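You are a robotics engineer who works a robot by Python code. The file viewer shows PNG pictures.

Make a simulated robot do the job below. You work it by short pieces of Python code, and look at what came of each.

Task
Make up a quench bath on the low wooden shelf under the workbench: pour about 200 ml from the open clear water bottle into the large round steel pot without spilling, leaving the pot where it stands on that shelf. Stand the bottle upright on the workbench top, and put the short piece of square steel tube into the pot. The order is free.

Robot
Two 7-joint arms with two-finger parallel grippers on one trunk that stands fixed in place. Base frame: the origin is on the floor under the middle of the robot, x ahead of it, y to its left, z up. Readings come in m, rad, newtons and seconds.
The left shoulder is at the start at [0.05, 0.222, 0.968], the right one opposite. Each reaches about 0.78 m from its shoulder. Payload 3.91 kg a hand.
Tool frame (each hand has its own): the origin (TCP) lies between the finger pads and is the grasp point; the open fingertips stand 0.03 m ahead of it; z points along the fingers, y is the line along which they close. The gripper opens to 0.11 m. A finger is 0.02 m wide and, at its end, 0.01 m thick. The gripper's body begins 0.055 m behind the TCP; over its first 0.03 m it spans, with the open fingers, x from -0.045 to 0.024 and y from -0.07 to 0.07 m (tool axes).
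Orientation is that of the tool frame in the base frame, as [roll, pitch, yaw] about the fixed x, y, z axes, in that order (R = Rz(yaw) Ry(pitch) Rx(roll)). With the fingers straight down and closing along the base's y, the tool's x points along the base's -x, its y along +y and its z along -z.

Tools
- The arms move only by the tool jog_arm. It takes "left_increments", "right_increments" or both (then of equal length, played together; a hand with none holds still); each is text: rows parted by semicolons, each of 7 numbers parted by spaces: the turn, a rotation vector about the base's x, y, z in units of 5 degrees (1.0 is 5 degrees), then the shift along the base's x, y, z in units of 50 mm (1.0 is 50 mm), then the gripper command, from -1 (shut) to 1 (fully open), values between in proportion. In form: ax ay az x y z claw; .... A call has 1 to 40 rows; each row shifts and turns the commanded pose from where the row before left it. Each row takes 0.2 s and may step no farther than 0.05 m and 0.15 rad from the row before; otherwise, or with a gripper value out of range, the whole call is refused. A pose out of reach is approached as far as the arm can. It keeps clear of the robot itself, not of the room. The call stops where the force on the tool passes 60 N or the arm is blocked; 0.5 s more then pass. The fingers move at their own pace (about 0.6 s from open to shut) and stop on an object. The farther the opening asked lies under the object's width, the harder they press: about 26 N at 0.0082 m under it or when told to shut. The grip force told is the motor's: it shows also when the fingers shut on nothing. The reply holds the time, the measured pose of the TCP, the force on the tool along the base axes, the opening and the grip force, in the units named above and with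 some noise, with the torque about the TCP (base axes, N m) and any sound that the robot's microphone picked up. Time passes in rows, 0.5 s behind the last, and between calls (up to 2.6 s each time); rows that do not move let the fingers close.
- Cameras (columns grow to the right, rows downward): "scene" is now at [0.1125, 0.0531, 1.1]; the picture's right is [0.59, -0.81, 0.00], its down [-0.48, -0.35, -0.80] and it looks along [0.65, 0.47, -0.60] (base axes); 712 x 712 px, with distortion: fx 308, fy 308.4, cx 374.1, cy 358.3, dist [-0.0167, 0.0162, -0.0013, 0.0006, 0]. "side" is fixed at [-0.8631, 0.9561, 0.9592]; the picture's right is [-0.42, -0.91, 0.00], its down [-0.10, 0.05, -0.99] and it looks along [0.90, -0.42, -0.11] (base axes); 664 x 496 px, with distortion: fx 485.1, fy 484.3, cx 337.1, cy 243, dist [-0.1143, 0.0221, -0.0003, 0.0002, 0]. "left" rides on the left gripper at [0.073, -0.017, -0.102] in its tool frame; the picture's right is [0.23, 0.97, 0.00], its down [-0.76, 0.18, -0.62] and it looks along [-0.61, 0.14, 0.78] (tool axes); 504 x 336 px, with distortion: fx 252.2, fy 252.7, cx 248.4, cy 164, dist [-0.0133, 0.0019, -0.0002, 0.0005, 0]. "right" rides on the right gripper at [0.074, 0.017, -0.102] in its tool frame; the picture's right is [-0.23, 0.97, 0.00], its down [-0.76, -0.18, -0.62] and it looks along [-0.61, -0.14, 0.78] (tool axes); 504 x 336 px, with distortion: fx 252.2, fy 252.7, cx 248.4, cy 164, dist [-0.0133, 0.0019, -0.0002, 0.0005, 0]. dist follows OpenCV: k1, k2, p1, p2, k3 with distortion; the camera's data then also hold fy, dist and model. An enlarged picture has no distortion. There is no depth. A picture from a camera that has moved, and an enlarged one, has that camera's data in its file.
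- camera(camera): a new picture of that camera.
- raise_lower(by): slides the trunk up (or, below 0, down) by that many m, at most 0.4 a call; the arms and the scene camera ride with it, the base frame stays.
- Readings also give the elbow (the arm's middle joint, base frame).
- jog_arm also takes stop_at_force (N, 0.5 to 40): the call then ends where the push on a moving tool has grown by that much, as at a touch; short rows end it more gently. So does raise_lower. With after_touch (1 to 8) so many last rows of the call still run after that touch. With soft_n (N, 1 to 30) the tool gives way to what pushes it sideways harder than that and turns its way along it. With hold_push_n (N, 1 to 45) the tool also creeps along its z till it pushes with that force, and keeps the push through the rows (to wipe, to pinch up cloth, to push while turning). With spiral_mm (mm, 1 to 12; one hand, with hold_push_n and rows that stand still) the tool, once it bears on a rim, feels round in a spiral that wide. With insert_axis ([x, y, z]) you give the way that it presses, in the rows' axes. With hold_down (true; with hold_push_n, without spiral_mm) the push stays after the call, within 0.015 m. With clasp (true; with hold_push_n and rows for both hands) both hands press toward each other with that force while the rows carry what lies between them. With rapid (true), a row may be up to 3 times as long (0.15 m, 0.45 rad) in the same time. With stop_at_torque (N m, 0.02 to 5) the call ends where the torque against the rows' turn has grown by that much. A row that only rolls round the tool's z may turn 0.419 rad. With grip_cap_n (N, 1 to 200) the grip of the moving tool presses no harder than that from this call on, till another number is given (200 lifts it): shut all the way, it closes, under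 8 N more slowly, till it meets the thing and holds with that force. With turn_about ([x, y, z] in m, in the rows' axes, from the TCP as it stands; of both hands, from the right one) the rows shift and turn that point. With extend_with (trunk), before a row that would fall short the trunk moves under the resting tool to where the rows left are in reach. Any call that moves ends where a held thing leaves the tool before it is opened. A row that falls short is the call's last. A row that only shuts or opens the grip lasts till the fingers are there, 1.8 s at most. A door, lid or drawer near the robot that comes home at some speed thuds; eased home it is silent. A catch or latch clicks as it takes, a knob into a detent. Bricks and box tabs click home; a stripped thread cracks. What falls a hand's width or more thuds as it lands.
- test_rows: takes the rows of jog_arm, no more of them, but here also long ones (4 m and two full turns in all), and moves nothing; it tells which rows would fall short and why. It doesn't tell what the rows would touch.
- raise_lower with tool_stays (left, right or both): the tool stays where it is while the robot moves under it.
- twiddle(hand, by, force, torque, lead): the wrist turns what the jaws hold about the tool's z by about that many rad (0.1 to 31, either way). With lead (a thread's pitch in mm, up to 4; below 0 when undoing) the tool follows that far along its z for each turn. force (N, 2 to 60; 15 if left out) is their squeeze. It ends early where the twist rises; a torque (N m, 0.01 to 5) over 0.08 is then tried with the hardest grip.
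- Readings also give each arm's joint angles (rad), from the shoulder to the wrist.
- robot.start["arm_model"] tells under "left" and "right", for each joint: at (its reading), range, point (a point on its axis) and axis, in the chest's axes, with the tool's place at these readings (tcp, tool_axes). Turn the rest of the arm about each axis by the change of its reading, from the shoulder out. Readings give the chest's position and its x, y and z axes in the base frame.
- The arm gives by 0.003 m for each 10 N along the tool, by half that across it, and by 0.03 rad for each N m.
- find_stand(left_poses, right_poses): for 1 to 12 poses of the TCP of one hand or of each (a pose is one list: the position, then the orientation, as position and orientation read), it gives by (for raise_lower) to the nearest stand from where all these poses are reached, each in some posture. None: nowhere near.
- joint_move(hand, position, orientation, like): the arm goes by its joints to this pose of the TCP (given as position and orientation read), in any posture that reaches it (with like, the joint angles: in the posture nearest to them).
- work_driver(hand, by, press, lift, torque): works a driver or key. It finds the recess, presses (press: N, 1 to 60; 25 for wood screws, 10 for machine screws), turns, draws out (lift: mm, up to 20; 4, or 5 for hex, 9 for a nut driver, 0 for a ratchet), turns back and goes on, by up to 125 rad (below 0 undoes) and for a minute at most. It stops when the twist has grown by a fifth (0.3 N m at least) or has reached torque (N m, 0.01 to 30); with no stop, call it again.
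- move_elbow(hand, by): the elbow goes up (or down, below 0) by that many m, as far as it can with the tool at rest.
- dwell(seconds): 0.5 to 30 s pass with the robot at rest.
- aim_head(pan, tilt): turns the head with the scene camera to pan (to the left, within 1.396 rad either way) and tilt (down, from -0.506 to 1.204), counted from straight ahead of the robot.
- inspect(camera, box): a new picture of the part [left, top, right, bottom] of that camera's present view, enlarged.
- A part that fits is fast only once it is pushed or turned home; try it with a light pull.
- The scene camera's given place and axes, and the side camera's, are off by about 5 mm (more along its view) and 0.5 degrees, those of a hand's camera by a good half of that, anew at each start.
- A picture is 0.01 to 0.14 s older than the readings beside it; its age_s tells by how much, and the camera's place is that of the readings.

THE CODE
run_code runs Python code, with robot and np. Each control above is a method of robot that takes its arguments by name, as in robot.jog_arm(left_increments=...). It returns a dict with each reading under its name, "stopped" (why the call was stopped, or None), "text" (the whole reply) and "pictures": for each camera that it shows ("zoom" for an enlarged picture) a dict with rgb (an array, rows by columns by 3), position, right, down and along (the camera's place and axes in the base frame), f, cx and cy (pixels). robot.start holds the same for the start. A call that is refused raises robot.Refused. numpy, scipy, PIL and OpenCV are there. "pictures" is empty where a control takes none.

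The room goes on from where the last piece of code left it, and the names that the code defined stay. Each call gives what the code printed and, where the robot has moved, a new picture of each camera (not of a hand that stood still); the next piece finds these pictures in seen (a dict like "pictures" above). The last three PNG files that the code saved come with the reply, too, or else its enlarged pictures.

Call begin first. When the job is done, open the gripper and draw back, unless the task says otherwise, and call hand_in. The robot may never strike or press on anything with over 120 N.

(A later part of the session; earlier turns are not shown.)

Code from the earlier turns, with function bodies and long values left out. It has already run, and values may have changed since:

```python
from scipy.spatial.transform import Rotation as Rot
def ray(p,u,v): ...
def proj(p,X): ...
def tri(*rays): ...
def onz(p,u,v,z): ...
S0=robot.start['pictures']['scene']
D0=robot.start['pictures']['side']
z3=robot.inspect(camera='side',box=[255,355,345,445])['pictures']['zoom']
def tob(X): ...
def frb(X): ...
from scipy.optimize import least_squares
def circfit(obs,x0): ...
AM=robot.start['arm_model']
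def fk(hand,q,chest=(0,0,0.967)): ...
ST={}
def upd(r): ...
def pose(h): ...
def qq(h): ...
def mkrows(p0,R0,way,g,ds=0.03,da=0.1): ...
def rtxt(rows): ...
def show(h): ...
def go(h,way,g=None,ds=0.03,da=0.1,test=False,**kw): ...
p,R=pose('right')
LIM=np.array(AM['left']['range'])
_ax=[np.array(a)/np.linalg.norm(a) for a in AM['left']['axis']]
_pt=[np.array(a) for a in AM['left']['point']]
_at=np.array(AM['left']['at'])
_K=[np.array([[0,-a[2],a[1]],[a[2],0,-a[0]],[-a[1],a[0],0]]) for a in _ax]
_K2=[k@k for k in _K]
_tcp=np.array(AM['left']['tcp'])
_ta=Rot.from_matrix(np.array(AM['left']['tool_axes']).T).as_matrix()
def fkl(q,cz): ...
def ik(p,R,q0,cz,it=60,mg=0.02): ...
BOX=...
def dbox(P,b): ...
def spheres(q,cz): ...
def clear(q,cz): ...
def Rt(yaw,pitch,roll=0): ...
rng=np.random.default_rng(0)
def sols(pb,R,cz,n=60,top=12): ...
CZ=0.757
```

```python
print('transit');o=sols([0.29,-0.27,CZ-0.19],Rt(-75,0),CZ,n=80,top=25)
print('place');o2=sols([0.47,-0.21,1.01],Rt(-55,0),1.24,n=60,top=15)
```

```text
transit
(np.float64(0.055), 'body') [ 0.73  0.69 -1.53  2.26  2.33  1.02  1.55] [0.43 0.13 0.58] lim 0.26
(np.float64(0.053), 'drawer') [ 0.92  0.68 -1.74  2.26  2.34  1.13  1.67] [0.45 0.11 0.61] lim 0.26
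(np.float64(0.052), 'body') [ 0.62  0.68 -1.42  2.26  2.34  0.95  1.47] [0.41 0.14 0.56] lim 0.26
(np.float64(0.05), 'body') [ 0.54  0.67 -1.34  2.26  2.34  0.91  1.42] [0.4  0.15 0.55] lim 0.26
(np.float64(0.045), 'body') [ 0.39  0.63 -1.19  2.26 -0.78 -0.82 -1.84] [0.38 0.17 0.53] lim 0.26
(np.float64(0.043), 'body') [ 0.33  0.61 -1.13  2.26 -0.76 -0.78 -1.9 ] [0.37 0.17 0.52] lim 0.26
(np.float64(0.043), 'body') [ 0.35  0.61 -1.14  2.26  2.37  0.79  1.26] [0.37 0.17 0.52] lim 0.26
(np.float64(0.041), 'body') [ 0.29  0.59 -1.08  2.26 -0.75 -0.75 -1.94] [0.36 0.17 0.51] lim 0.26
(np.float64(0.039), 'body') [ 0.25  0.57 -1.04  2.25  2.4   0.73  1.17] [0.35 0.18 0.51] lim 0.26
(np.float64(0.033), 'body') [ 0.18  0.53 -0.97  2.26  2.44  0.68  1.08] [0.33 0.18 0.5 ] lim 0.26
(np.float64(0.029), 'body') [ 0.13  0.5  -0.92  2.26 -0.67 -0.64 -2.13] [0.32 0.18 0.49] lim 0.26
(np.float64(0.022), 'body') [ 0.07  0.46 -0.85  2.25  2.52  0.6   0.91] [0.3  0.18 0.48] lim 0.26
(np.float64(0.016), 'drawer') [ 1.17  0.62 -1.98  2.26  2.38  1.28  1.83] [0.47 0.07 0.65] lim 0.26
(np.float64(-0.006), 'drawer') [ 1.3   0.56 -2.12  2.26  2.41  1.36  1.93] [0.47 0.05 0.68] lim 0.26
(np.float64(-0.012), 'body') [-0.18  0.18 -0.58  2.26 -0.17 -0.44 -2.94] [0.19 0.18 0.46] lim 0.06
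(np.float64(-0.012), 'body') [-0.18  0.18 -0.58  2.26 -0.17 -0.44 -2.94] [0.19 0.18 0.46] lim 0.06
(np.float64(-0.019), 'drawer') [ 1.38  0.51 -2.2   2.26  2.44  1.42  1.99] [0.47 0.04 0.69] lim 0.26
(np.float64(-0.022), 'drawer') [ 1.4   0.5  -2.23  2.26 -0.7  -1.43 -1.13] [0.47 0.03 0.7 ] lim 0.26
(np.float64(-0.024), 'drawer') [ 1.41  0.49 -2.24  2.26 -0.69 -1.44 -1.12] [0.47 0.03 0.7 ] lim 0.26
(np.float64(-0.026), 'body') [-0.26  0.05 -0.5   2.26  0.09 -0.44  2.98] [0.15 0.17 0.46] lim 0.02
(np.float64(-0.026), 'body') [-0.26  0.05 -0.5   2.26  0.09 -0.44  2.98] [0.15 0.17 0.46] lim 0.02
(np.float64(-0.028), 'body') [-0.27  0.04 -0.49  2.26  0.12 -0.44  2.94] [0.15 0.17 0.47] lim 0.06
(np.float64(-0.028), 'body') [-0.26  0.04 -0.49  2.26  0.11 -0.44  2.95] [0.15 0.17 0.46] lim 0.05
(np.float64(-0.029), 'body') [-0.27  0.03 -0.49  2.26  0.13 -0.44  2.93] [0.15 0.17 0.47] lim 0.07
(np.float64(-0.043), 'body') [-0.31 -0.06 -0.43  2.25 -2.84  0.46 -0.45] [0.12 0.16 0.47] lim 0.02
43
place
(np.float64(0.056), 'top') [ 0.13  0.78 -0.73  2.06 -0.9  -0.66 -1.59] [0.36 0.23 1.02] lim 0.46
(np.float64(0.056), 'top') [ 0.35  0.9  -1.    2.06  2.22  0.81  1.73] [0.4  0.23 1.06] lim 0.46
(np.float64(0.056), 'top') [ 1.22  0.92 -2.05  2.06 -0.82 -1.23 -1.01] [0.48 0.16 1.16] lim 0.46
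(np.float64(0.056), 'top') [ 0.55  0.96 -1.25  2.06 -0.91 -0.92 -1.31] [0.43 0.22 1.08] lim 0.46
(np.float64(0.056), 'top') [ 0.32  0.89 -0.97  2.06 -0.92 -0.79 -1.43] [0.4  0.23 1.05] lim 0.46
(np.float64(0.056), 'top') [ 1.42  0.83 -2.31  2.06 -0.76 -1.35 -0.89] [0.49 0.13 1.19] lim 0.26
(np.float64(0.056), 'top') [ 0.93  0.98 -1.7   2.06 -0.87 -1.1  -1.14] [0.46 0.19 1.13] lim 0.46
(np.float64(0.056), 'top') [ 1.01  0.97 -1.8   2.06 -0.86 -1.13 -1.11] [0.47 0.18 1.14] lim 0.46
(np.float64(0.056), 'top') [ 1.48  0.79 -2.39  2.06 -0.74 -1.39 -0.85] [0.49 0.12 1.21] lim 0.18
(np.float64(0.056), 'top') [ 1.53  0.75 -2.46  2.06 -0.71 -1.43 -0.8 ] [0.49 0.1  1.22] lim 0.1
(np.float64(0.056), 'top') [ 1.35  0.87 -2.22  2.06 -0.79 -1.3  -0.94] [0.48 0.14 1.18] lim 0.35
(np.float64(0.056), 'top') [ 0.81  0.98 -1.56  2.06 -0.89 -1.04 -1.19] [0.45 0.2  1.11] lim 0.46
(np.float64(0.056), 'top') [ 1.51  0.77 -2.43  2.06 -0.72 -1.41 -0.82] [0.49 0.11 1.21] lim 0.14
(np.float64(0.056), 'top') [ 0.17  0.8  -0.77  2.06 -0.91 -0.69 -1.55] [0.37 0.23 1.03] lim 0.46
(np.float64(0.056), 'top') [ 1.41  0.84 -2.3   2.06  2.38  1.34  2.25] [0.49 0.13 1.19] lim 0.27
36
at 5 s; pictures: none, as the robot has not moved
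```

```python
from scipy.optimize import minimize
def tuckscore(q,cz=0.757):
    S=spheres(q,cz);p,R,pts,axs=fkl(q,cz)
    S2=np.vstack([S,np.r_[p,0.035]])
    cb=0.393-(tob(S2[:,:3])[:,0]+S2[:,3]).max()
    cbody=(dbox(S2[1:,:3],([-0.12,-0.14,cz-0.45],[0.12,0.14,cz+0.06]))-S2[1:,3]).min()
    return cb,cbody
res=[]
for yaw in [-90,-75,-60,-45,-20,0,30,60,90]:
    best=None
    for n_ in [0.22,0.27,0.31]:
      for t_ in np.arange(-0.35,0.65,0.1):
        for dz in [-0.2,-0.3]:
          for q0 in ([-0.6,0.6,-0.3,2.0,1.8,0.7,1.8],[0,1.0,-0.8,2.0,2.0,0.7,1.5],[-0.5,0.9,0.6,2.0,1.2,0.7,2.2]):
            q,ok=ik(frb([n_,t_,CZ+dz]),Rt(yaw,0),q0,CZ,it=20,mg=0.1)
            if ok:
                s=tuckscore(q)
                if best is None or min(s)>min(best[0]):best=(s,n_,t_,dz,q)
    print(yaw,None if best is None else (np.round(best[0],3),np.round(best[1:4],2),np.round(best[4],2),np.round(tob(fkl(best[4],CZ)[2][3]),2)))
```

```text
-90 (array([0.043, 0.044]), array([ 0.27, -0.35, -0.3 ]), array([ 0.18,  0.29, -0.88,  1.68,  1.97,  0.08,  1.49]), array([0.29, 0.13, 0.47]))
-75 (array([0.027, 0.038]), array([ 0.27, -0.35, -0.2 ]), array([ 0.31,  0.27, -1.02,  1.99,  2.43,  0.67,  1.04]), array([0.31, 0.1 , 0.48]))
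-60 (array([0.039, 0.047]), array([ 0.22,  0.15, -0.3 ]), array([-1.05,  1.14, -0.95,  1.95,  0.87,  1.59,  2.39]), array([0.29, 0.39, 0.68]))
-45 (array([0.063, 0.042]), array([ 0.22,  0.15, -0.3 ]), array([-0.95,  1.03, -1.09,  1.97,  1.01,  1.72,  2.27]), array([0.27, 0.39, 0.65]))
-20 (array([0.069, 0.044]), array([ 0.27,  0.55, -0.2 ]), array([-0.98,  0.1 ,  1.84,  0.94,  2.47, -1.72,  1.47]), array([0.05, 0.33, 0.6 ]))
0 (array([0.048, 0.02 ]), array([ 0.31,  0.55, -0.2 ]), array([-0.81, -0.07,  1.9 ,  1.38,  2.32, -1.21,  1.63]), array([0.03, 0.27, 0.56]))
30 (array([ 0.021, -0.054]), array([ 0.31,  0.15, -0.3 ]), array([-0.98,  0.02, -0.32,  2.16,  1.31,  1.59,  1.92]), array([0.02, 0.29, 0.57]))
60 (array([0.009, 0.017]), array([ 0.31,  0.25, -0.3 ]), array([-0.92,  0.06, -0.07,  2.19,  1.66,  1.91,  1.89]), array([0.04, 0.29, 0.56]))
90 (array([0.043, 0.026]), array([ 0.27,  0.45, -0.3 ]), array([-1.05, -0.  ,  0.57,  2.05,  2.2 ,  1.77,  2.02]), array([0.02, 0.31, 0.59]))
at 5 s; pictures: none, as the robot has not moved
```

```python
zz=robot.inspect(camera='side',box=[400,230,664,496])['pictures']['zoom']
def ony(p,u,v,y):
    o,d=ray(p,u,v);return o+d*(y-o[1])/d[1]
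for y in (0.12,0.16,0.2):
    print(y,'knee',ony(D0,441,395,y),'hip',ony(D0,527,339,y),'sh',ony(D0,470,188,0.27))
print(tri(ray(S0,355,670),ray(D0,441,395)))
print(robot.find_stand(left_poses=[list(frb([0.79,-0.095,0.33]))+list(Rot.from_matrix(Rt(-20,50)).as_euler('xyz'))])['text'])
print(robot.find_stand(left_poses=[list(frb([0.80,0.04,0.42]))+list(Rot.from_matrix(Rt(-10,0,85)).as_euler('xyz')),list(frb([0.633,0.119,0.36]))+list(Rot.from_matrix(Rt(-10,0,0)).as_euler('xyz'))])['text'])
```

```text
0.12 knee [0.2213 0.12   0.3687] hip [-0.0895  0.12    0.6248] sh [-0.0519  0.27    0.9661]
0.16 knee [0.1694 0.16   0.3969] hip [-0.1265  0.16    0.6408] sh [-0.0519  0.27    0.9661]
0.2 knee [0.1175 0.2    0.4252] hip [-0.1635  0.2     0.6568] sh [-0.0519  0.27    0.9661]
(array([0.1775, 0.1425, 0.388 ]), [0.009, 0.009])
by: None
by: -0.2
at 5 s; pictures: scene, side, 016_zoom.png
```

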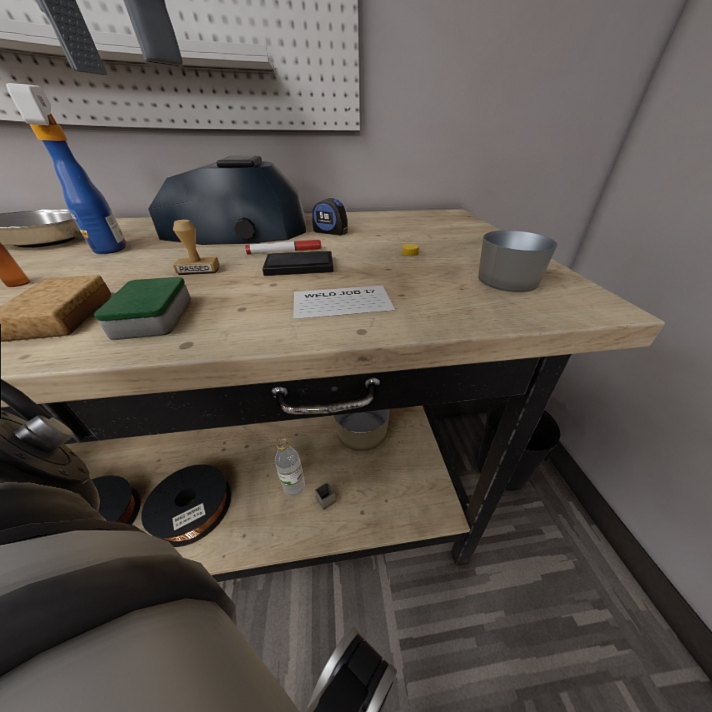

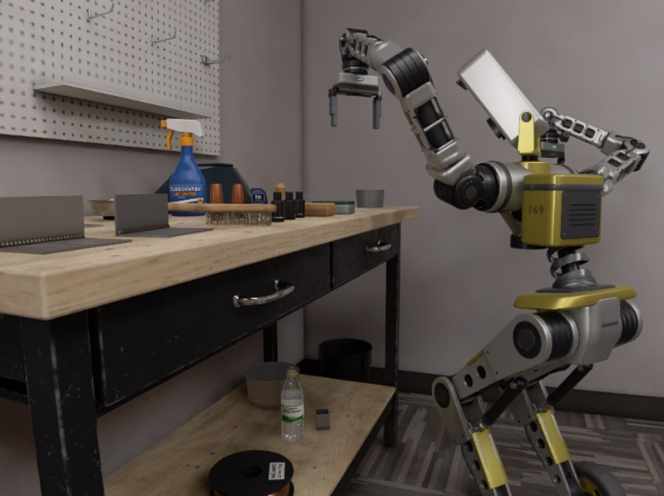

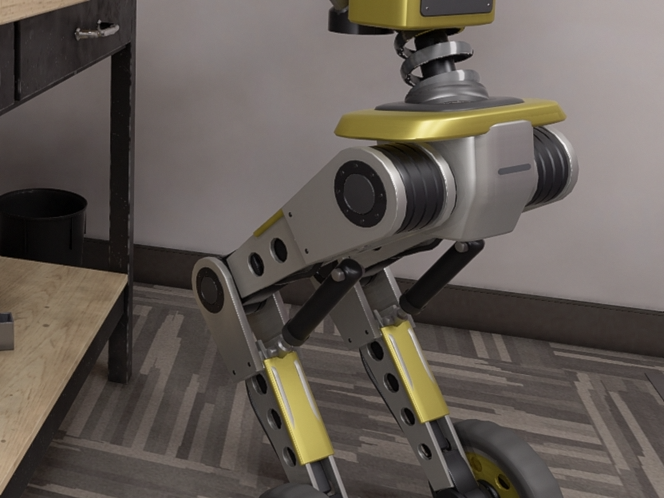

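```python
pT=[0.28,-0.33];RT=Rt(-88,0)
qT,ok=ik(frb([*pT,CZ-0.25]),RT,[0.18,0.29,-0.88,1.68,1.97,0.08,1.49],CZ);print(qT,ok,tuckscore(qT),tob(fkl(qT,CZ)[2][3]))
q0=qq('left')
for s in np.linspace(0,1,11):
    q=q0+(qT-q0)*s;p,R,pts,_=fkl(q,1.24);print(round(s,1),tob(p),tob(pts[3]),clear(q,1.24))
```

```text
[ 0.44    0.5165 -1.1808  1.9037  2.2151  0.4136  1.5217] True (np.float64(-0.03641627504219708), np.float64(0.07944931067771377)) [0.3694 0.132  0.5178]
0.0 [0.4557 0.0961 1.4227] [0.2841 0.2827 1.4746] (np.float64(0.106), 'body')
0.1 [0.5165 0.0895 1.3593] [0.3215 0.3089 1.4341] (np.float64(0.122), 'body')
0.2 [0.5631 0.0706 1.2881] [0.3548 0.326  1.3858] (np.float64(0.136), 'body')
0.3 [0.5922 0.0386 1.2129] [0.3827 0.333  1.3321] (np.float64(0.146), 'body')
0.4 [ 0.6013 -0.0057  1.1392] [0.4041 0.3295 1.2753] (np.float64(0.152), 'body')
0.5 [ 0.5893 -0.0603  1.0727] [0.4183 0.3158 1.2178] (np.float64(0.098), 'top')
0.6 [ 0.5565 -0.1216  1.0187] [0.4245 0.2926 1.1622] (np.float64(0.05), 'top')
0.7 [ 0.5052 -0.1847  0.9819] [0.4225 0.2608 1.1108] (np.float64(0.022), 'top')
0.8 [ 0.4387 -0.244   0.9648] [0.4124 0.2222 1.0657] (np.float64(0.01), 'top')
0.9 [ 0.3619 -0.2941  0.9681] [0.3945 0.1786 1.0286] (np.float64(0.032), 'top')
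1.0 [ 0.28 -0.33  0.99] [0.3694 0.132  1.0008] (np.float64(0.04), 'top')
at 5 s; pictures: none, as the robot has not moved
```

```python
r=upd(robot.raise_lower(by=0.27));show('left');print(r['text'])
cz=ST['chest position'][2]
q1,ok=ik(frb([0.42,-0.28,1.20]),Rt(-70,0),[0.6,0.6,-1.0,1.7,2.2,0.6,1.5],cz);print(q1,ok)
q0=qq('left')
for s in np.linspace(0,1,11):
    q=q0+(q1-q0)*s;p,R,pts,_=fkl(q,cz);print(round(s,1),tob(p),tob(pts[3]),clear(q,cz))
```

```text
t 8.4 left p [0.2577 0.3869 1.4187] b [0.455  0.0953 1.4187] zb [-0.0025 -0.0012 -1.    ] xb [-0.7151  0.6991  0.001 ] F [0.0, -0.9, 0.1] gap 0.11 0.1 q [ 0.276  2.485  0.173  1.494  2.515 -2.012  0.099] elb_b [0.2822 0.2835 1.4685] chest [-0.0006, -0.0002, 1.2369] stopped None
t: 8.4
left_position: [0.2577, 0.3869, 1.4187]
left_orientation: [-3.139, -0.001, -3.139]
left_force: [0.0, -0.9, 0.1]
left_torque: [0.02, 0.0, -0.01]
left_finger_gap: 0.11
left_gripper_force: 0.1
left_joint angles: [0.276, 2.485, 0.173, 1.494, 2.515, -2.012, 0.099]
left_elbow: [0.0026, 0.4, 1.4685]
right_position: [0.3025, -0.3633, 1.2872]
right_orientation: [3.139, 0.0, 3.141]
right_force: [0.2, -0.2, 0.1]
right_torque: [-0.02, -0.02, -0.02]
right_finger_gap: 0.11
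right_gripper_force: 0.0
right_joint angles: [2.96, 1.232, -2.323, 1.887, -1.005, 2.011, -2.524]
right_elbow: [0.0844, -0.4967, 1.3441]
trunk travel left (down, up): [-0.48, 0.003]
chest position: [-0.0006, -0.0002, 1.2369]
chest axes: [[1.0, 0.0, -0.0001], [0.0, 1.0, 0.0], [0.0001, 0.0, 1.0]]
head pan, tilt: [0.632, 0.644]
[ 2.131   0.7488 -2.3536  2.2816  2.8423  1.0108  2.2205] True
0.0 [0.4553 0.0959 1.4186] [0.2841 0.2833 1.4711] (np.float64(0.106), 'body')
0.1 [0.5041 0.1034 1.3712] [0.2955 0.3307 1.4245] (np.float64(0.12), 'body')
0.2 [0.5452 0.085  1.3254] [0.3142 0.3597 1.3714] (np.float64(0.134), 'body')
0.3 [0.5743 0.0415 1.2875] [0.3403 0.3685 1.3191] (np.float64(0.144), 'body')
0.4 [ 0.5868 -0.0217  1.2614] [0.3717 0.358  1.2747] (np.float64(0.151), 'body')
0.5 [ 0.5792 -0.0955  1.2471] [0.4054 0.3311 1.2441] (np.float64(0.153), 'body')
0.6 [ 0.5518 -0.1684  1.2405] [0.4373 0.2922 1.231 ] (np.float64(0.15), 'body')
0.7 [ 0.5099 -0.2296  1.2349] [0.4631 0.2466 1.2368] (np.float64(0.144), 'body')
0.8 [ 0.465  -0.2707  1.2249] [0.4788 0.1998 1.2603] (np.float64(0.134), 'body')
0.9 [ 0.4312 -0.2875  1.2106] [0.4814 0.1564 1.2983] (np.float64(0.122), 'body')
1.0 [ 0.42   -0.28    1.1999] [0.469  0.1201 1.3459] (np.float64(0.107), 'body')
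at 8 s; pictures: scene, right, left, side
```

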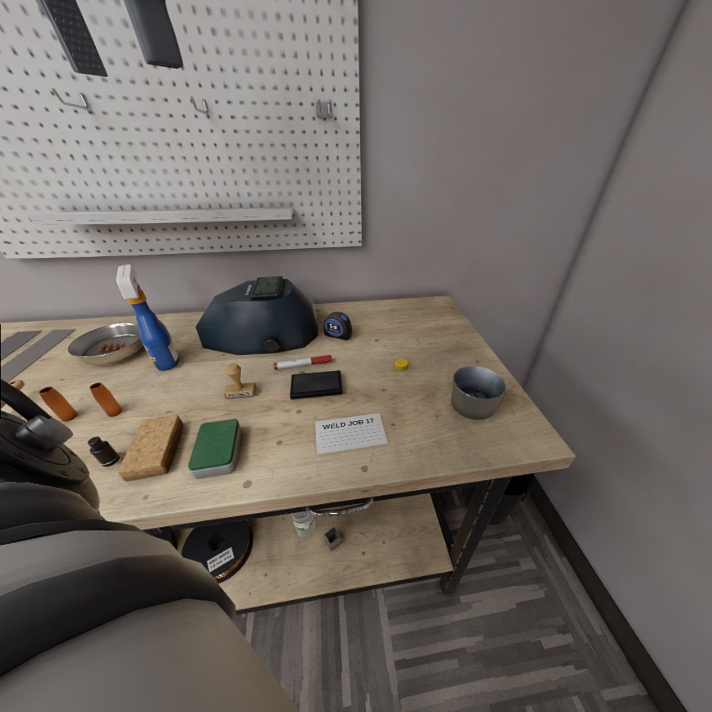

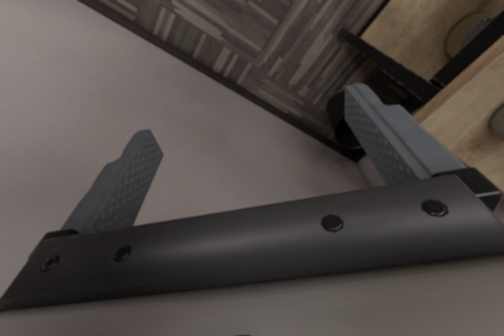

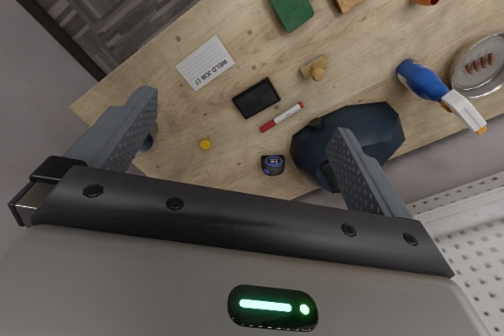

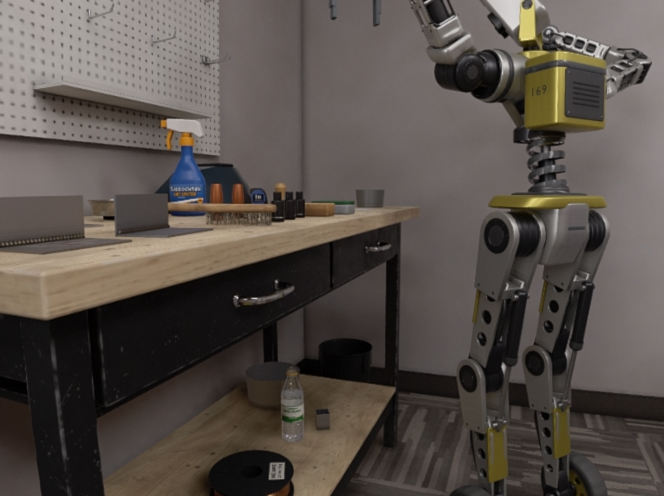

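```python
def ike(pb,R,eb,q0,cz):
    p=frb(pb);e=frb(eb)
    def res(q):
        pp,RR,pts,_=fkl(q,cz)
        return np.r_[100*(pp-p),30*Rot.from_matrix(R@RR.T).as_rotvec(),0.5*(pts[3]-e),0.003*(q-q0)]
    s=least_squares(res,np.clip(q0,LIM[:,0]+0.03,LIM[:,1]-0.03),bounds=(LIM[:,0]+0.02,LIM[:,1]-0.02))
    return s.x,np.linalg.norm(s.fun[:6])<0.1
p1=[0.47,-0.28,1.15];R1=Rt(-55,0)
q1,ok=ike(p1,R1,[0.40,0.15,1.03],np.array([0.6,0.6,-1.0,1.7,2.2,0.6,1.5]),cz);print(q1,ok)
for s in np.linspace(0,1,11):
    q=q0+(q1-q0)*s;p,R,pts,_=fkl(q,cz);print(round(s,1),tob(p),tob(pts[3]),clear(q,cz))
```

```text
[ 0.7333  0.7354 -0.9368  2.155   2.8423  0.9923  1.2048] True
0.0 [0.4553 0.0959 1.4186] [0.2841 0.2833 1.4711] (np.float64(0.106), 'body')
0.1 [0.5029 0.0705 1.3719] [0.3131 0.3111 1.4343] (np.float64(0.12), 'body')
0.2 [0.5404 0.0348 1.3327] [0.3408 0.33   1.3918] (np.float64(0.133), 'body')
0.3 [ 0.5686 -0.0066  1.3013] [0.3666 0.339  1.3455] (np.float64(0.143), 'body')
0.4 [ 0.5881 -0.0501  1.2762] [0.39   0.3376 1.2975] (np.float64(0.15), 'body')
0.5 [ 0.5988 -0.0938  1.2545] [0.4102 0.3258 1.2496] (np.float64(0.152), 'body')
0.6 [ 0.5994 -0.1366  1.2336] [0.4264 0.3041 1.2038] (np.float64(0.151), 'body')
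0.7 [ 0.5883 -0.1782  1.2122] [0.4381 0.2735 1.1619] (np.float64(0.145), 'body')
0.8 [ 0.5634 -0.2176  1.1901] [0.4445 0.2352 1.1254] (np.float64(0.135), 'body')
0.9 [ 0.5237 -0.2527  1.1687] [0.4452 0.1909 1.0954] (np.float64(0.121), 'body')
1.0 [ 0.47 -0.28  1.15] [0.4398 0.1425 1.0728] (np.float64(0.104), 'body')
at 8 s; pictures: none, as the robot has not moved
```

```python
p1=[0.46,-0.28,1.12];R1=Rt(-60,0)
q1,ok=ike(p1,R1,[0.44,0.15,1.10],np.array([0.6,0.6,-1.0,1.7,2.2,0.6,1.5]),cz);print(q1,ok)
print(min(clear(q0+(q1-q0)*s,cz) for s in np.linspace(0,1,21)))
import warnings;warnings.filterwarnings('ignore')
def eul(R): return [float(x) for x in Rot.from_matrix(R).as_euler('xyz')]
e=eul(R1);print(e,np.abs(Rot.from_euler('xyz',e).as_matrix()-R1).max())
r=upd(robot.joint_move(hand='left',position=[float(x) for x in frb(p1)],orientation=e,like=[float(x) for x in q1]));show('left');print(r['text'])
```

```text
[ 0.8043  0.8298 -1.1267  2.1348  2.7386  0.8943  1.4145] True
(np.float64(0.106), 'body')
[2.8710666195306724, -1.5707963267948966, 0.0] 2.220446049250313e-16
t 12.8 left p [0.5247 0.1224 1.1197] b [ 0.46   -0.2805  1.1197] zb [ 0.4991 -0.8666 -0.0007] xb [0.0018 0.0002 1.    ] F [0.3, -1.2, -0.4] gap 0.11 0.1 q [ 1.152  0.885 -1.536  2.131  2.697  0.993  1.695] elb_b [0.4745 0.1478 1.1561] chest [-0.0013, -0.0001, 1.2392] stopped None
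t: 12.8
left_position: [0.5247, 0.1224, 1.1197]
left_orientation: [1.984, -1.569, 0.886]
left_force: [0.3, -1.2, -0.4]
left_torque: [-0.01, 0.02, -0.04]
left_finger_gap: 0.11
left_gripper_force: 0.1
left_joint angles: [1.152, 0.885, -1.536, 2.131, 2.697, 0.993, 1.695]
left_elbow: [0.2349, 0.438, 1.1561]
right_position: [0.3013, -0.3633, 1.2876]
right_orientation: [3.139, 0.0, -3.14]
right_force: [-0.6, -0.6, -0.3]
right_torque: [0.0, -0.02, -0.01]
right_finger_gap: 0.11
right_gripper_force: 0.0
right_joint angles: [2.96, 1.236, -2.325, 1.892, -1.007, 2.009, -2.522]
right_elbow: [0.0858, -0.4971, 1.3464]
trunk travel left (down, up): [-0.48, 0.003]
chest position: [-0.0013, -0.0001, 1.2392]
chest axes: [[1.0, 0.0, -0.0001], [0.0, 1.0, 0.0], [0.0001, 0.0, 1.0]]
head pan, tilt: [0.632, 0.644]
at 13 s; pictures: scene, left, side
```

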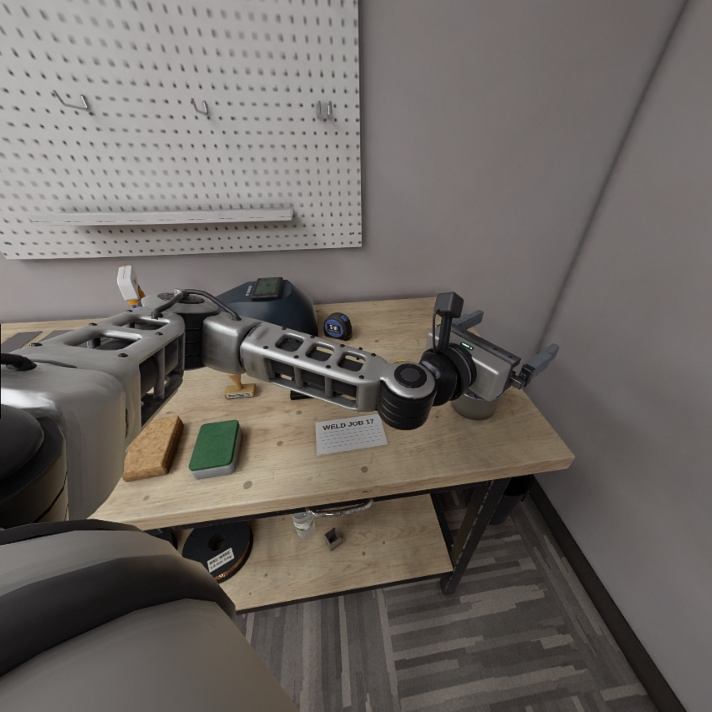

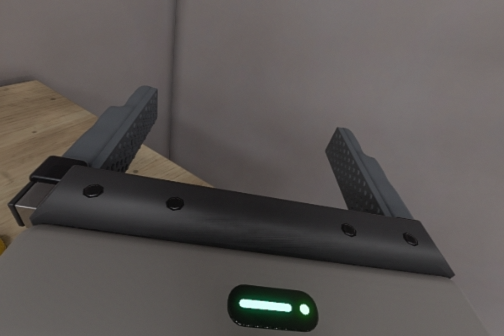

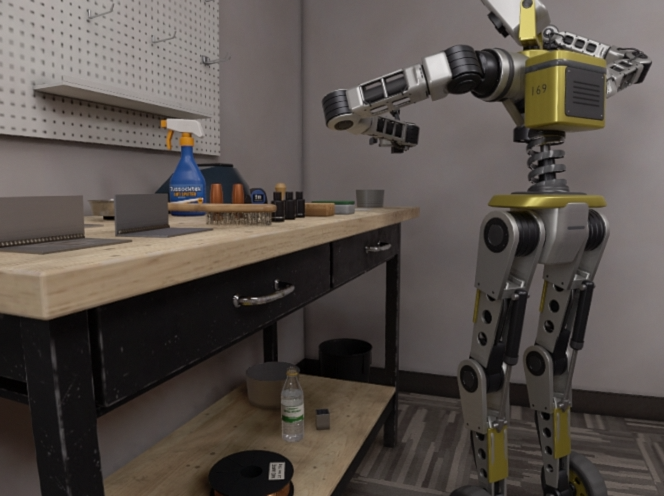

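```python
go('left',[(frb([0.33,-0.32,1.06]),Rt(-78,0))]);print(clear(qq('left'),ST['chest position'][2]))
go('left',[(frb([0.27,-0.33,0.98]),Rt(-85,0))],test=True)
```

```text
["left joints allow a turn about the tool's z of: [5.411, -2.269]"]
t 14.3 left p [0.4582 0.0026 1.0598] b [ 0.3286 -0.3193  1.0598] zb [ 0.208  -0.9781  0.0006] xb [0.0003 0.0007 1.    ] F [-0.1, 0.2, 0.0] gap 0.11 0.0 q [ 1.019  0.661 -1.648  2.093  2.45   0.911  1.737] elb_b [0.4562 0.0968 1.1093] chest [-0.0014, -0.0, 1.2387] stopped None
(np.float64(0.097), 'body')
every row is in reach
at 14 s; pictures: scene, left, side
```

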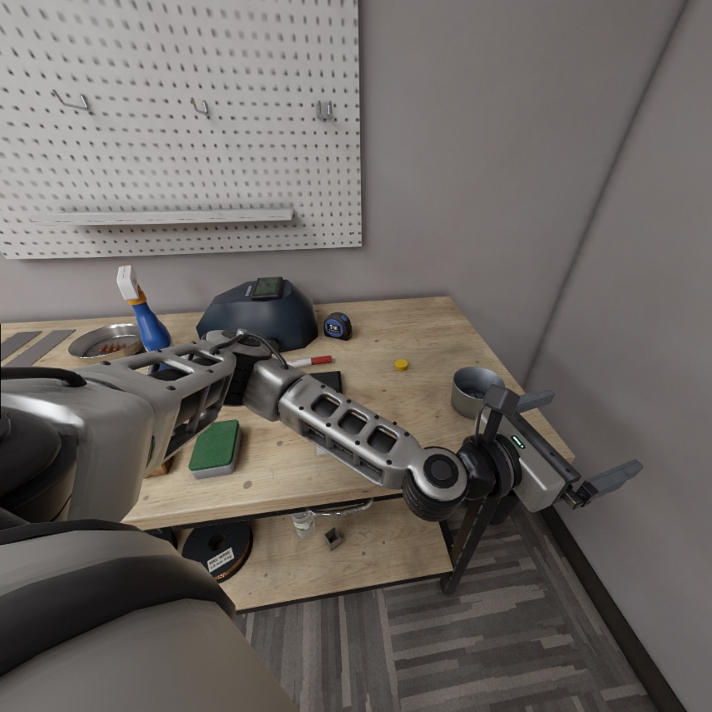

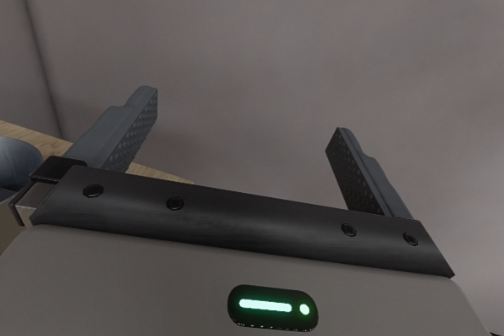

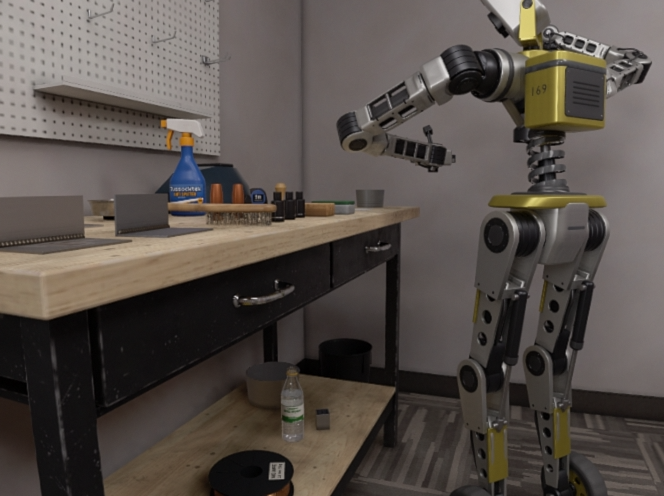

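```python
go('left',[(frb([0.27,-0.33,1.0]),Rt(-85,0))])
r=upd(robot.move_elbow(hand='left',by=-0.06));show('left')
ez=ST['left_elbow'][2]
r=upd(robot.move_elbow(hand='left',by=0.952-ez));show('left');print(r['text']);print(tuckscore(qq('left')))
```

```text
["left joints allow a turn about the tool's z of: [5.411, -2.443]"]
t 15.2 left p [ 0.4247 -0.0463  1.0011] b [ 0.2705 -0.3307  1.0011] zb [ 0.0924 -0.9957  0.0038] xb [-0.0005  0.0038  1.    ] F [0.4, -0.3, 0.3] gap 0.11 0.0 q [ 0.895  0.532 -1.716  1.955  2.229  0.86   1.833] elb_b [0.4347 0.0727 1.0671] chest [0.0007, -0.0007, 1.2385] stopped None
t 16.3 left p [ 0.4252 -0.0468  1.0011] b [ 0.2705 -0.3314  1.0011] zb [ 0.0944 -0.9955  0.0007] xb [-0.0005  0.0006  1.    ] F [0.0, -0.2, -0.6] gap 0.11 0.2 q [ 0.571  0.52  -1.349  1.953  2.243  0.627  1.564] elb_b [0.3883 0.1155 1.0158] chest [0.0005, -0.0007, 1.2384] stopped None
t 17.6 left p [ 0.4252 -0.0467  1.0011] b [ 0.2705 -0.3313  1.0011] zb [ 0.0894 -0.996   0.0018] xb [-0.0003  0.0018  1.    ] F [0.6, 0.3, 0.3] gap 0.11 0.1 q [ 0.131  0.309 -0.841  1.955  2.686  0.309  0.744] elb_b [0.2789 0.1424 0.9544] chest [0.0005, -0.0007, 1.2381] stopped None
t: 17.6
left_position: [0.4252, -0.0467, 1.0011]
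left_orientation: [-0.078, -1.569, 2.515]
left_force: [0.6, 0.3, 0.3]
left_torque: [0.03, -0.04, 0.0]
left_finger_gap: 0.11
left_gripper_force: 0.1
left_joint angles: [0.131, 0.309, -0.841, 1.955, 2.686, 0.309, 0.744]
left_elbow: [0.0991, 0.297, 0.9544]
right_position: [0.3011, -0.3634, 1.2879]
right_orientation: [3.139, 0.0, -3.14]
right_force: [0.3, 0.5, 0.3]
right_torque: [-0.03, 0.02, -0.01]
right_finger_gap: 0.11
right_gripper_force: 0.0
right_joint angles: [2.96, 1.232, -2.323, 1.887, -1.005, 2.011, -2.524]
right_elbow: [0.086, -0.4973, 1.344]
trunk travel left (down, up): [-0.48, 0.003]
chest position: [0.0005, -0.0007, 1.2381]
chest axes: [[1.0, 0.0, 0.0001], [0.0, 1.0, 0.0001], [-0.0001, -0.0001, 1.0]]
head pan, tilt: [0.632, 0.644]
(np.float64(0.04821328075349329), np.float64(0.02941582501365566))
at 18 s; pictures: scene, left, side
```

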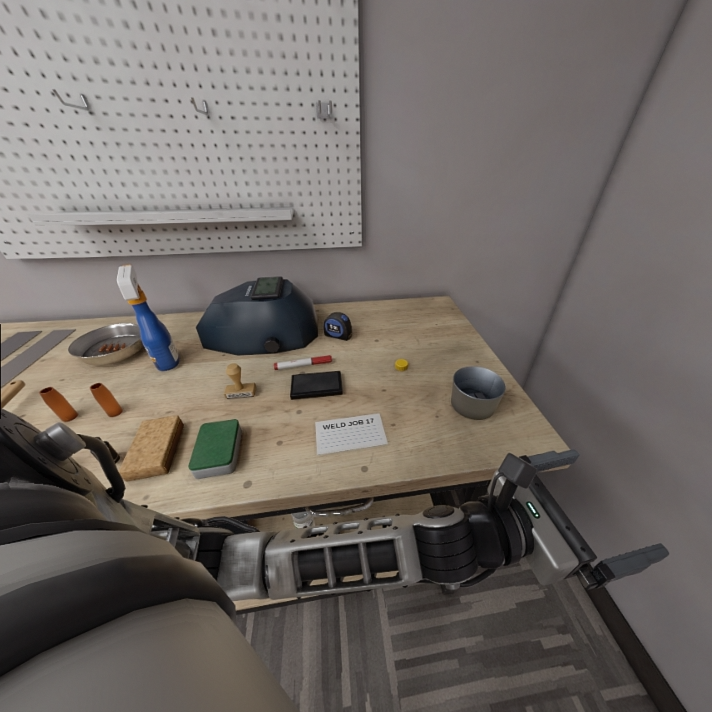

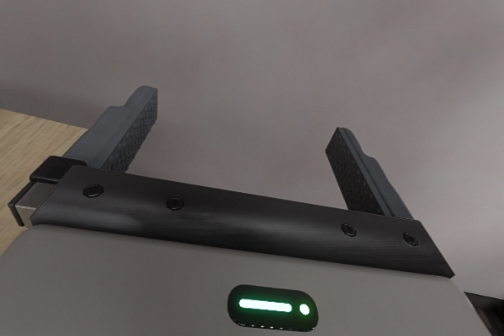

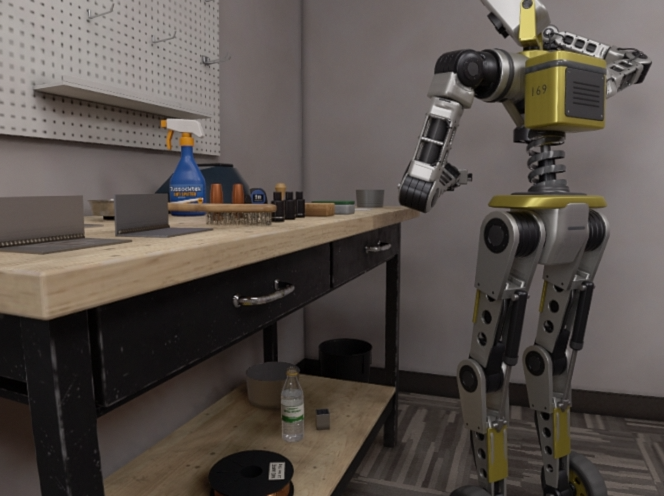

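```python
r=upd(robot.raise_lower(by=-0.27,stop_at_force=10));show('left');print(tuckscore(qq('left')))
```

```text
t 35.0 left p [ 0.4236 -0.0455  0.7304] b [ 0.2702 -0.3294  0.7304] zb [ 0.0944 -0.9955  0.0027] xb [-0.0008  0.0027  1.    ] F [0.3, 0.0, -0.1] gap 0.11 0.1 q [ 0.124  0.307 -0.836  1.951  2.683  0.302  0.74 ] elb_b [0.2817 0.1423 0.685 ] chest [-0.0, -0.0001, 0.9685] stopped None
(np.float64(0.04777248766043024), np.float64(0.028513081228322794))
at 35 s; pictures: scene, right, left, side
```

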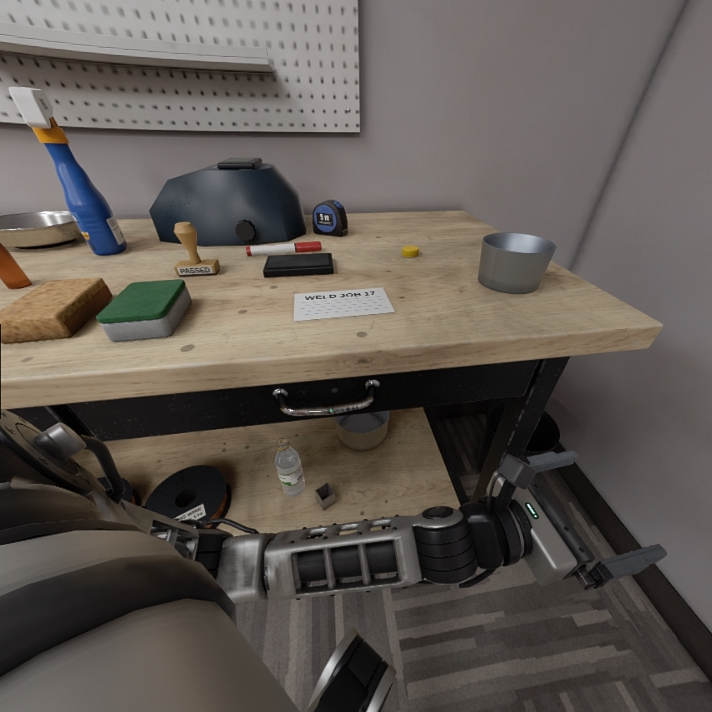

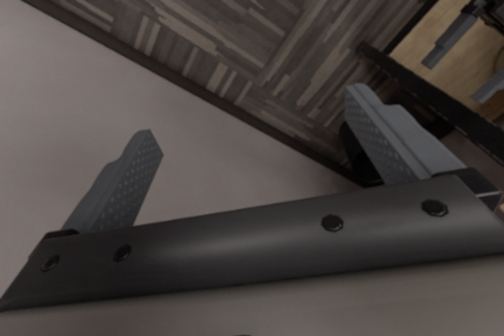

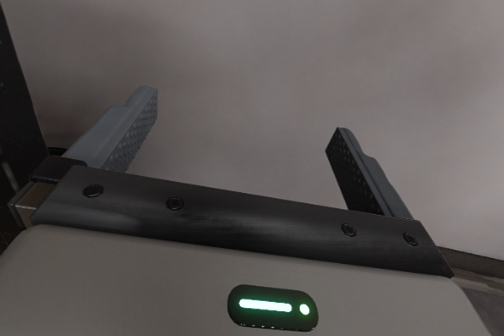

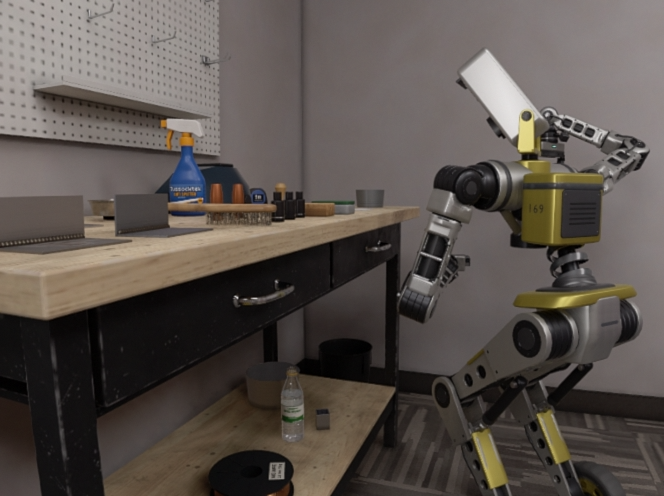

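```python
print(ST['trunk travel left (down, up)'])
r=upd(robot.raise_lower(by=ST['trunk travel left (down, up)'][0],stop_at_force=10));show('left');print(r['text'])
A2=robot.inspect(camera='scene',box=[255,320,425,490])['pictures']['zoom']
```

```text
[-0.21, 0.273]
t 41.4 left p [ 0.4244 -0.0449  0.6361] b [ 0.2712 -0.3295  0.6361] zb [ 0.0914 -0.9958  0.0028] xb [-0.0007  0.0027  1.    ] F [0.2, -0.6, 0.9] gap 0.11 0.0 q [ 0.124  0.307 -0.836  1.95   2.683  0.3    0.74 ] elb_b [0.2824 0.1442 0.5903] chest [0.0005, 0.0004, 0.8752] stopped None
t: 41.4
left_position: [0.4244, -0.0449, 0.6361]
left_orientation: [-0.155, -1.568, 2.594]
left_force: [0.2, -0.6, 0.9]
left_torque: [0.0, 0.01, 0.0]
left_finger_gap: 0.11
left_gripper_force: 0.0
left_joint angles: [0.124, 0.307, -0.836, 1.95, 2.683, 0.3, 0.74]
left_elbow: [0.1003, 0.3008, 0.5903]
left hand out of reach, approached as far as the arm can: row 1 (row 1: the arm would meet the robot's body; short by 0.115 m and 0.0 rad)
right_position: [0.3021, -0.3632, 0.9231]
right_orientation: [3.139, 0.0, -3.14]
right_force: [-0.6, 0.8, -0.1]
right_torque: [0.01, 0.0, -0.01]
right_finger_gap: 0.11
right_gripper_force: 0.0
right_joint angles: [2.955, 1.241, -2.32, 1.894, -1.011, 2.009, -2.522]
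right_elbow: [0.0853, -0.5008, 0.98]
trunk travel left (down, up): [-0.115, 0.367]
chest position: [0.0005, 0.0004, 0.8752]
chest axes: [[1.0, 0.0, 0.0], [0.0, 1.0, 0.0], [0.0, 0.0, 1.0]]
head pan, tilt: [0.632, 0.644]
at 41 s; pictures: scene, right, left, side, 034_zoom.png
```

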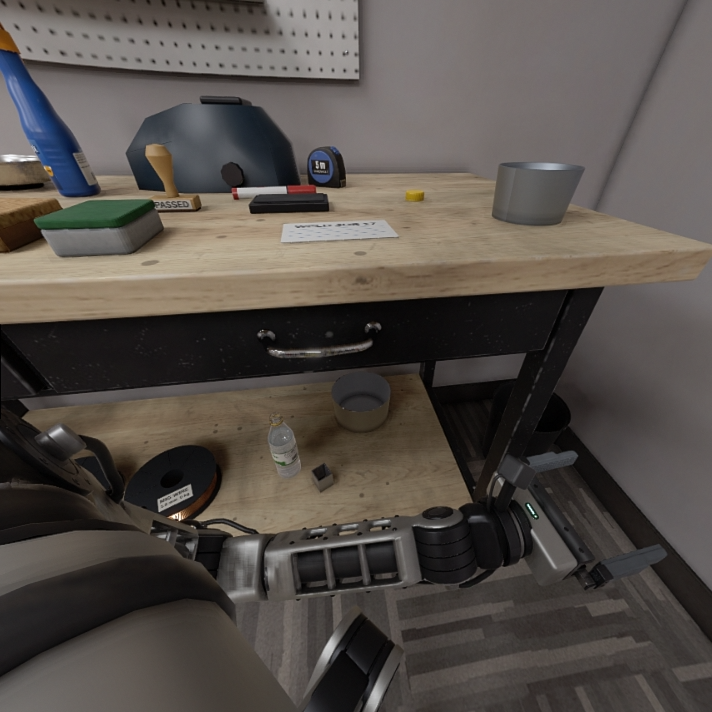

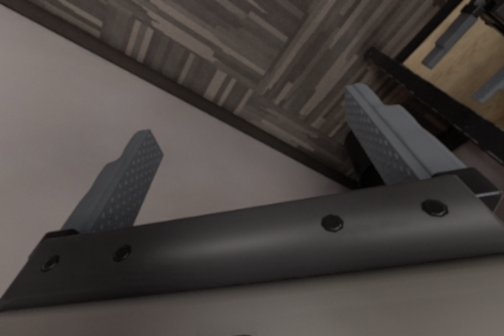

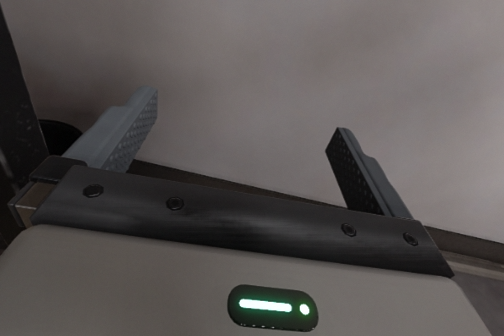

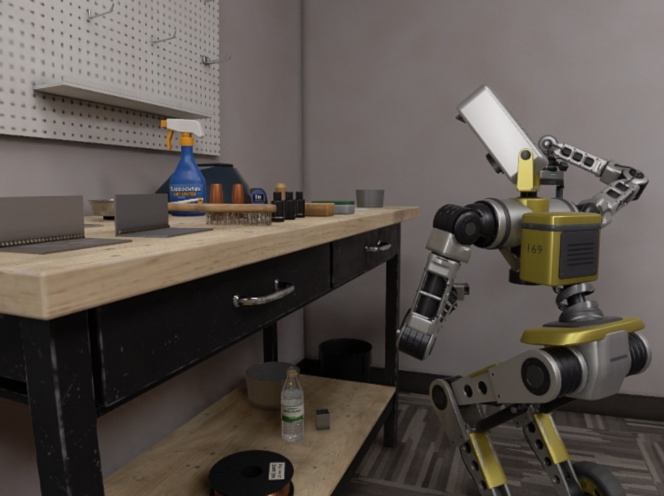

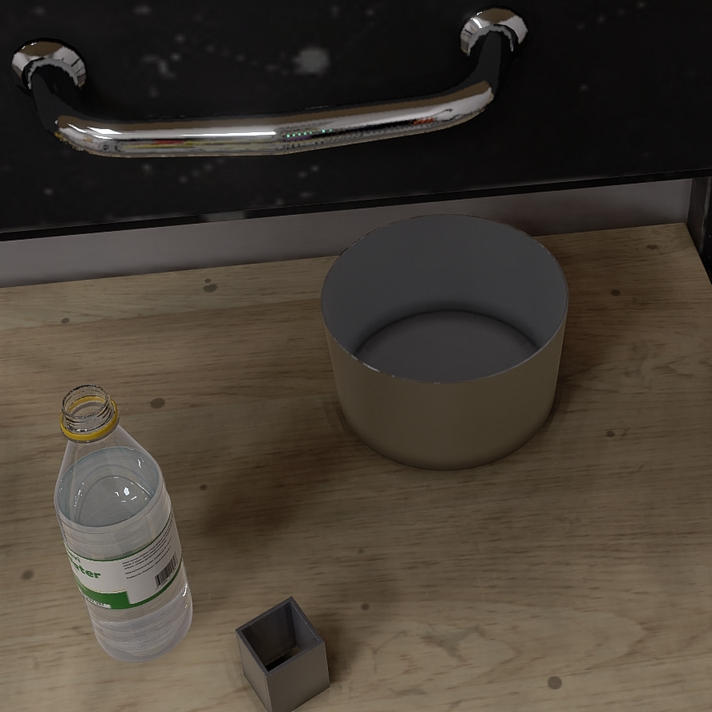

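```python
def czz(): return ST['chest position'][2]
def sim(way,q=None,cz=None,verbose=True):
    q=qq('left') if q is None else q;cz=czz() if cz is None else cz
    p0,R0,_,_=fkl(q,cz)
    for p1,R1 in way:
        rv=Rot.from_matrix(R1@R0.T).as_rotvec();n=max(1,int(np.ceil(max(np.linalg.norm(p1-p0)/0.02,np.linalg.norm(rv)/0.08))));cl=[];oks=True
        for i in range(1,n+1):
            q,ok=ik(p0+(p1-p0)*i/n,Rot.from_rotvec(rv*i/n).as_matrix()@R0,q,cz);cl.append(clear(q,cz));oks&=ok
        p0,R0=p1,R1
        if verbose:print(oks,min(cl),cl[-1],np.round(q,2),tob(fkl(q,cz)[2][3]))
    return q
way=[(frb([0.33,-0.25,0.56]),Rt(-75,0)),(frb([0.48,-0.12,0.56]),Rt(-50,0))]
sim(way);go('left',way,test=True)
x,e=circfit([(A2,[(321,300),(335,258),(380,226),(445,214),(510,225),(555,258),(568,297),(550,342),(500,373),(440,383),(380,373),(337,342)]),(z3,[(45,100),(70,68),(130,45),(200,37),(270,44),(320,62),(333,82),(80,130),(150,142),(230,139)])],[0.62,0.49,0.35,0.09])
print('pot rim',x,tob(x[:3]),e)
```

```text
True (np.float64(0.014), 'body') (np.float64(0.014), 'body') [-0.25  0.25 -0.46  1.88  2.51 -0.04  0.74] [0.1964 0.2081 0.5892]
True (np.float64(0.019), 'body') (np.float64(0.045), 'body') [-0.41  0.18  0.03  1.92  2.56 -0.09  0.75] [0.1582 0.2304 0.5988]
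left hand would fall short: row 7, 8, 9, 10, 11, 12 (row 7: the arm would meet the robot's body; short by 0.024 m and 0.052 rad; another posture of the arm reaches the last pose; with extend_with the robot looks for a place from which the rows are in reach)
pot rim [0.6552 0.5    0.3547 0.091 ] [ 0.8178 -0.1026  0.3547] 0.009846568166653136
at 41 s; pictures: scene, side
```

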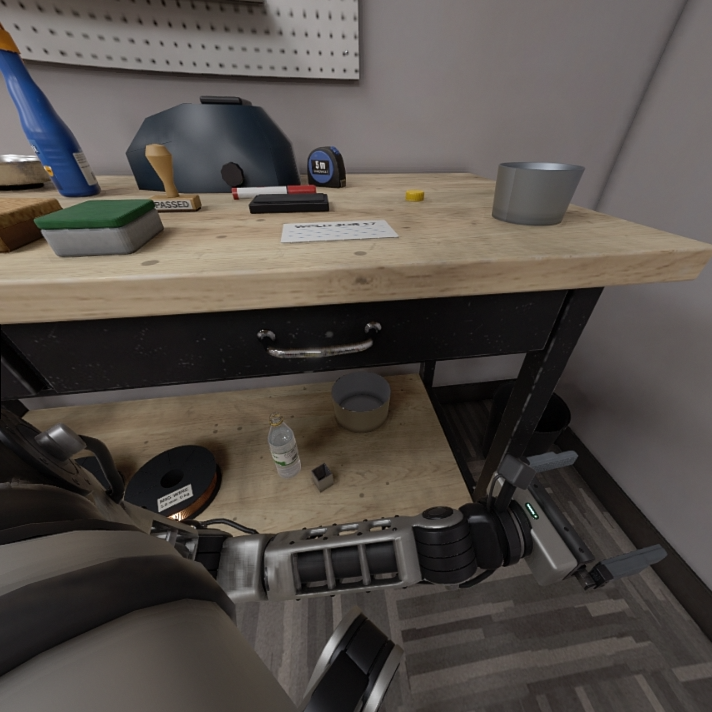

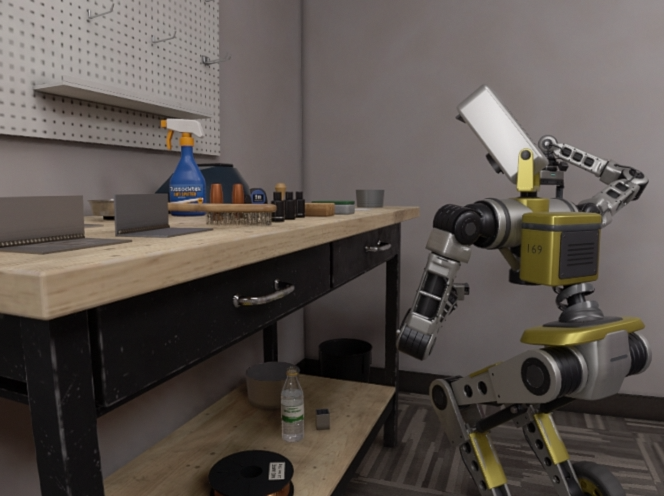

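```python
r=upd(robot.move_elbow(hand='left',by=0.04));show('left');print(clear(qq('left'),czz()))
way=[(frb([0.36,-0.24,0.59]),Rt(-75,0)),(frb([0.50,-0.12,0.58]),Rt(-52,0))]
sim(way);go('left',way,test=True)
```

```text
t 42.7 left p [ 0.4244 -0.0465  0.6361] b [ 0.2701 -0.3306  0.6361] zb [ 0.0884 -0.9961  0.0028] xb [-0.0006  0.0027  1.    ] F [-1.0, 0.6, -0.2] gap 0.11 0.0 q [ 0.431  0.487 -1.19   1.955  2.283  0.517  1.415] elb_b [0.3649 0.1282 0.6286] chest [0.0012, 0.0006, 0.8725] stopped None
(np.float64(0.066), 'drawer')
True (np.float64(0.057), 'leg') (np.float64(0.071), 'drawer') [ 0.13  0.72 -0.93  1.98  1.84  0.45  1.84] [0.3495 0.2251 0.6409]
True (np.float64(0.029), 'drawer') (np.float64(0.029), 'drawer') [-0.08  0.98 -0.71  1.95  1.79  0.71  2.14] [0.361  0.2934 0.6955]
every row is in reach
at 43 s; pictures: scene, side
```

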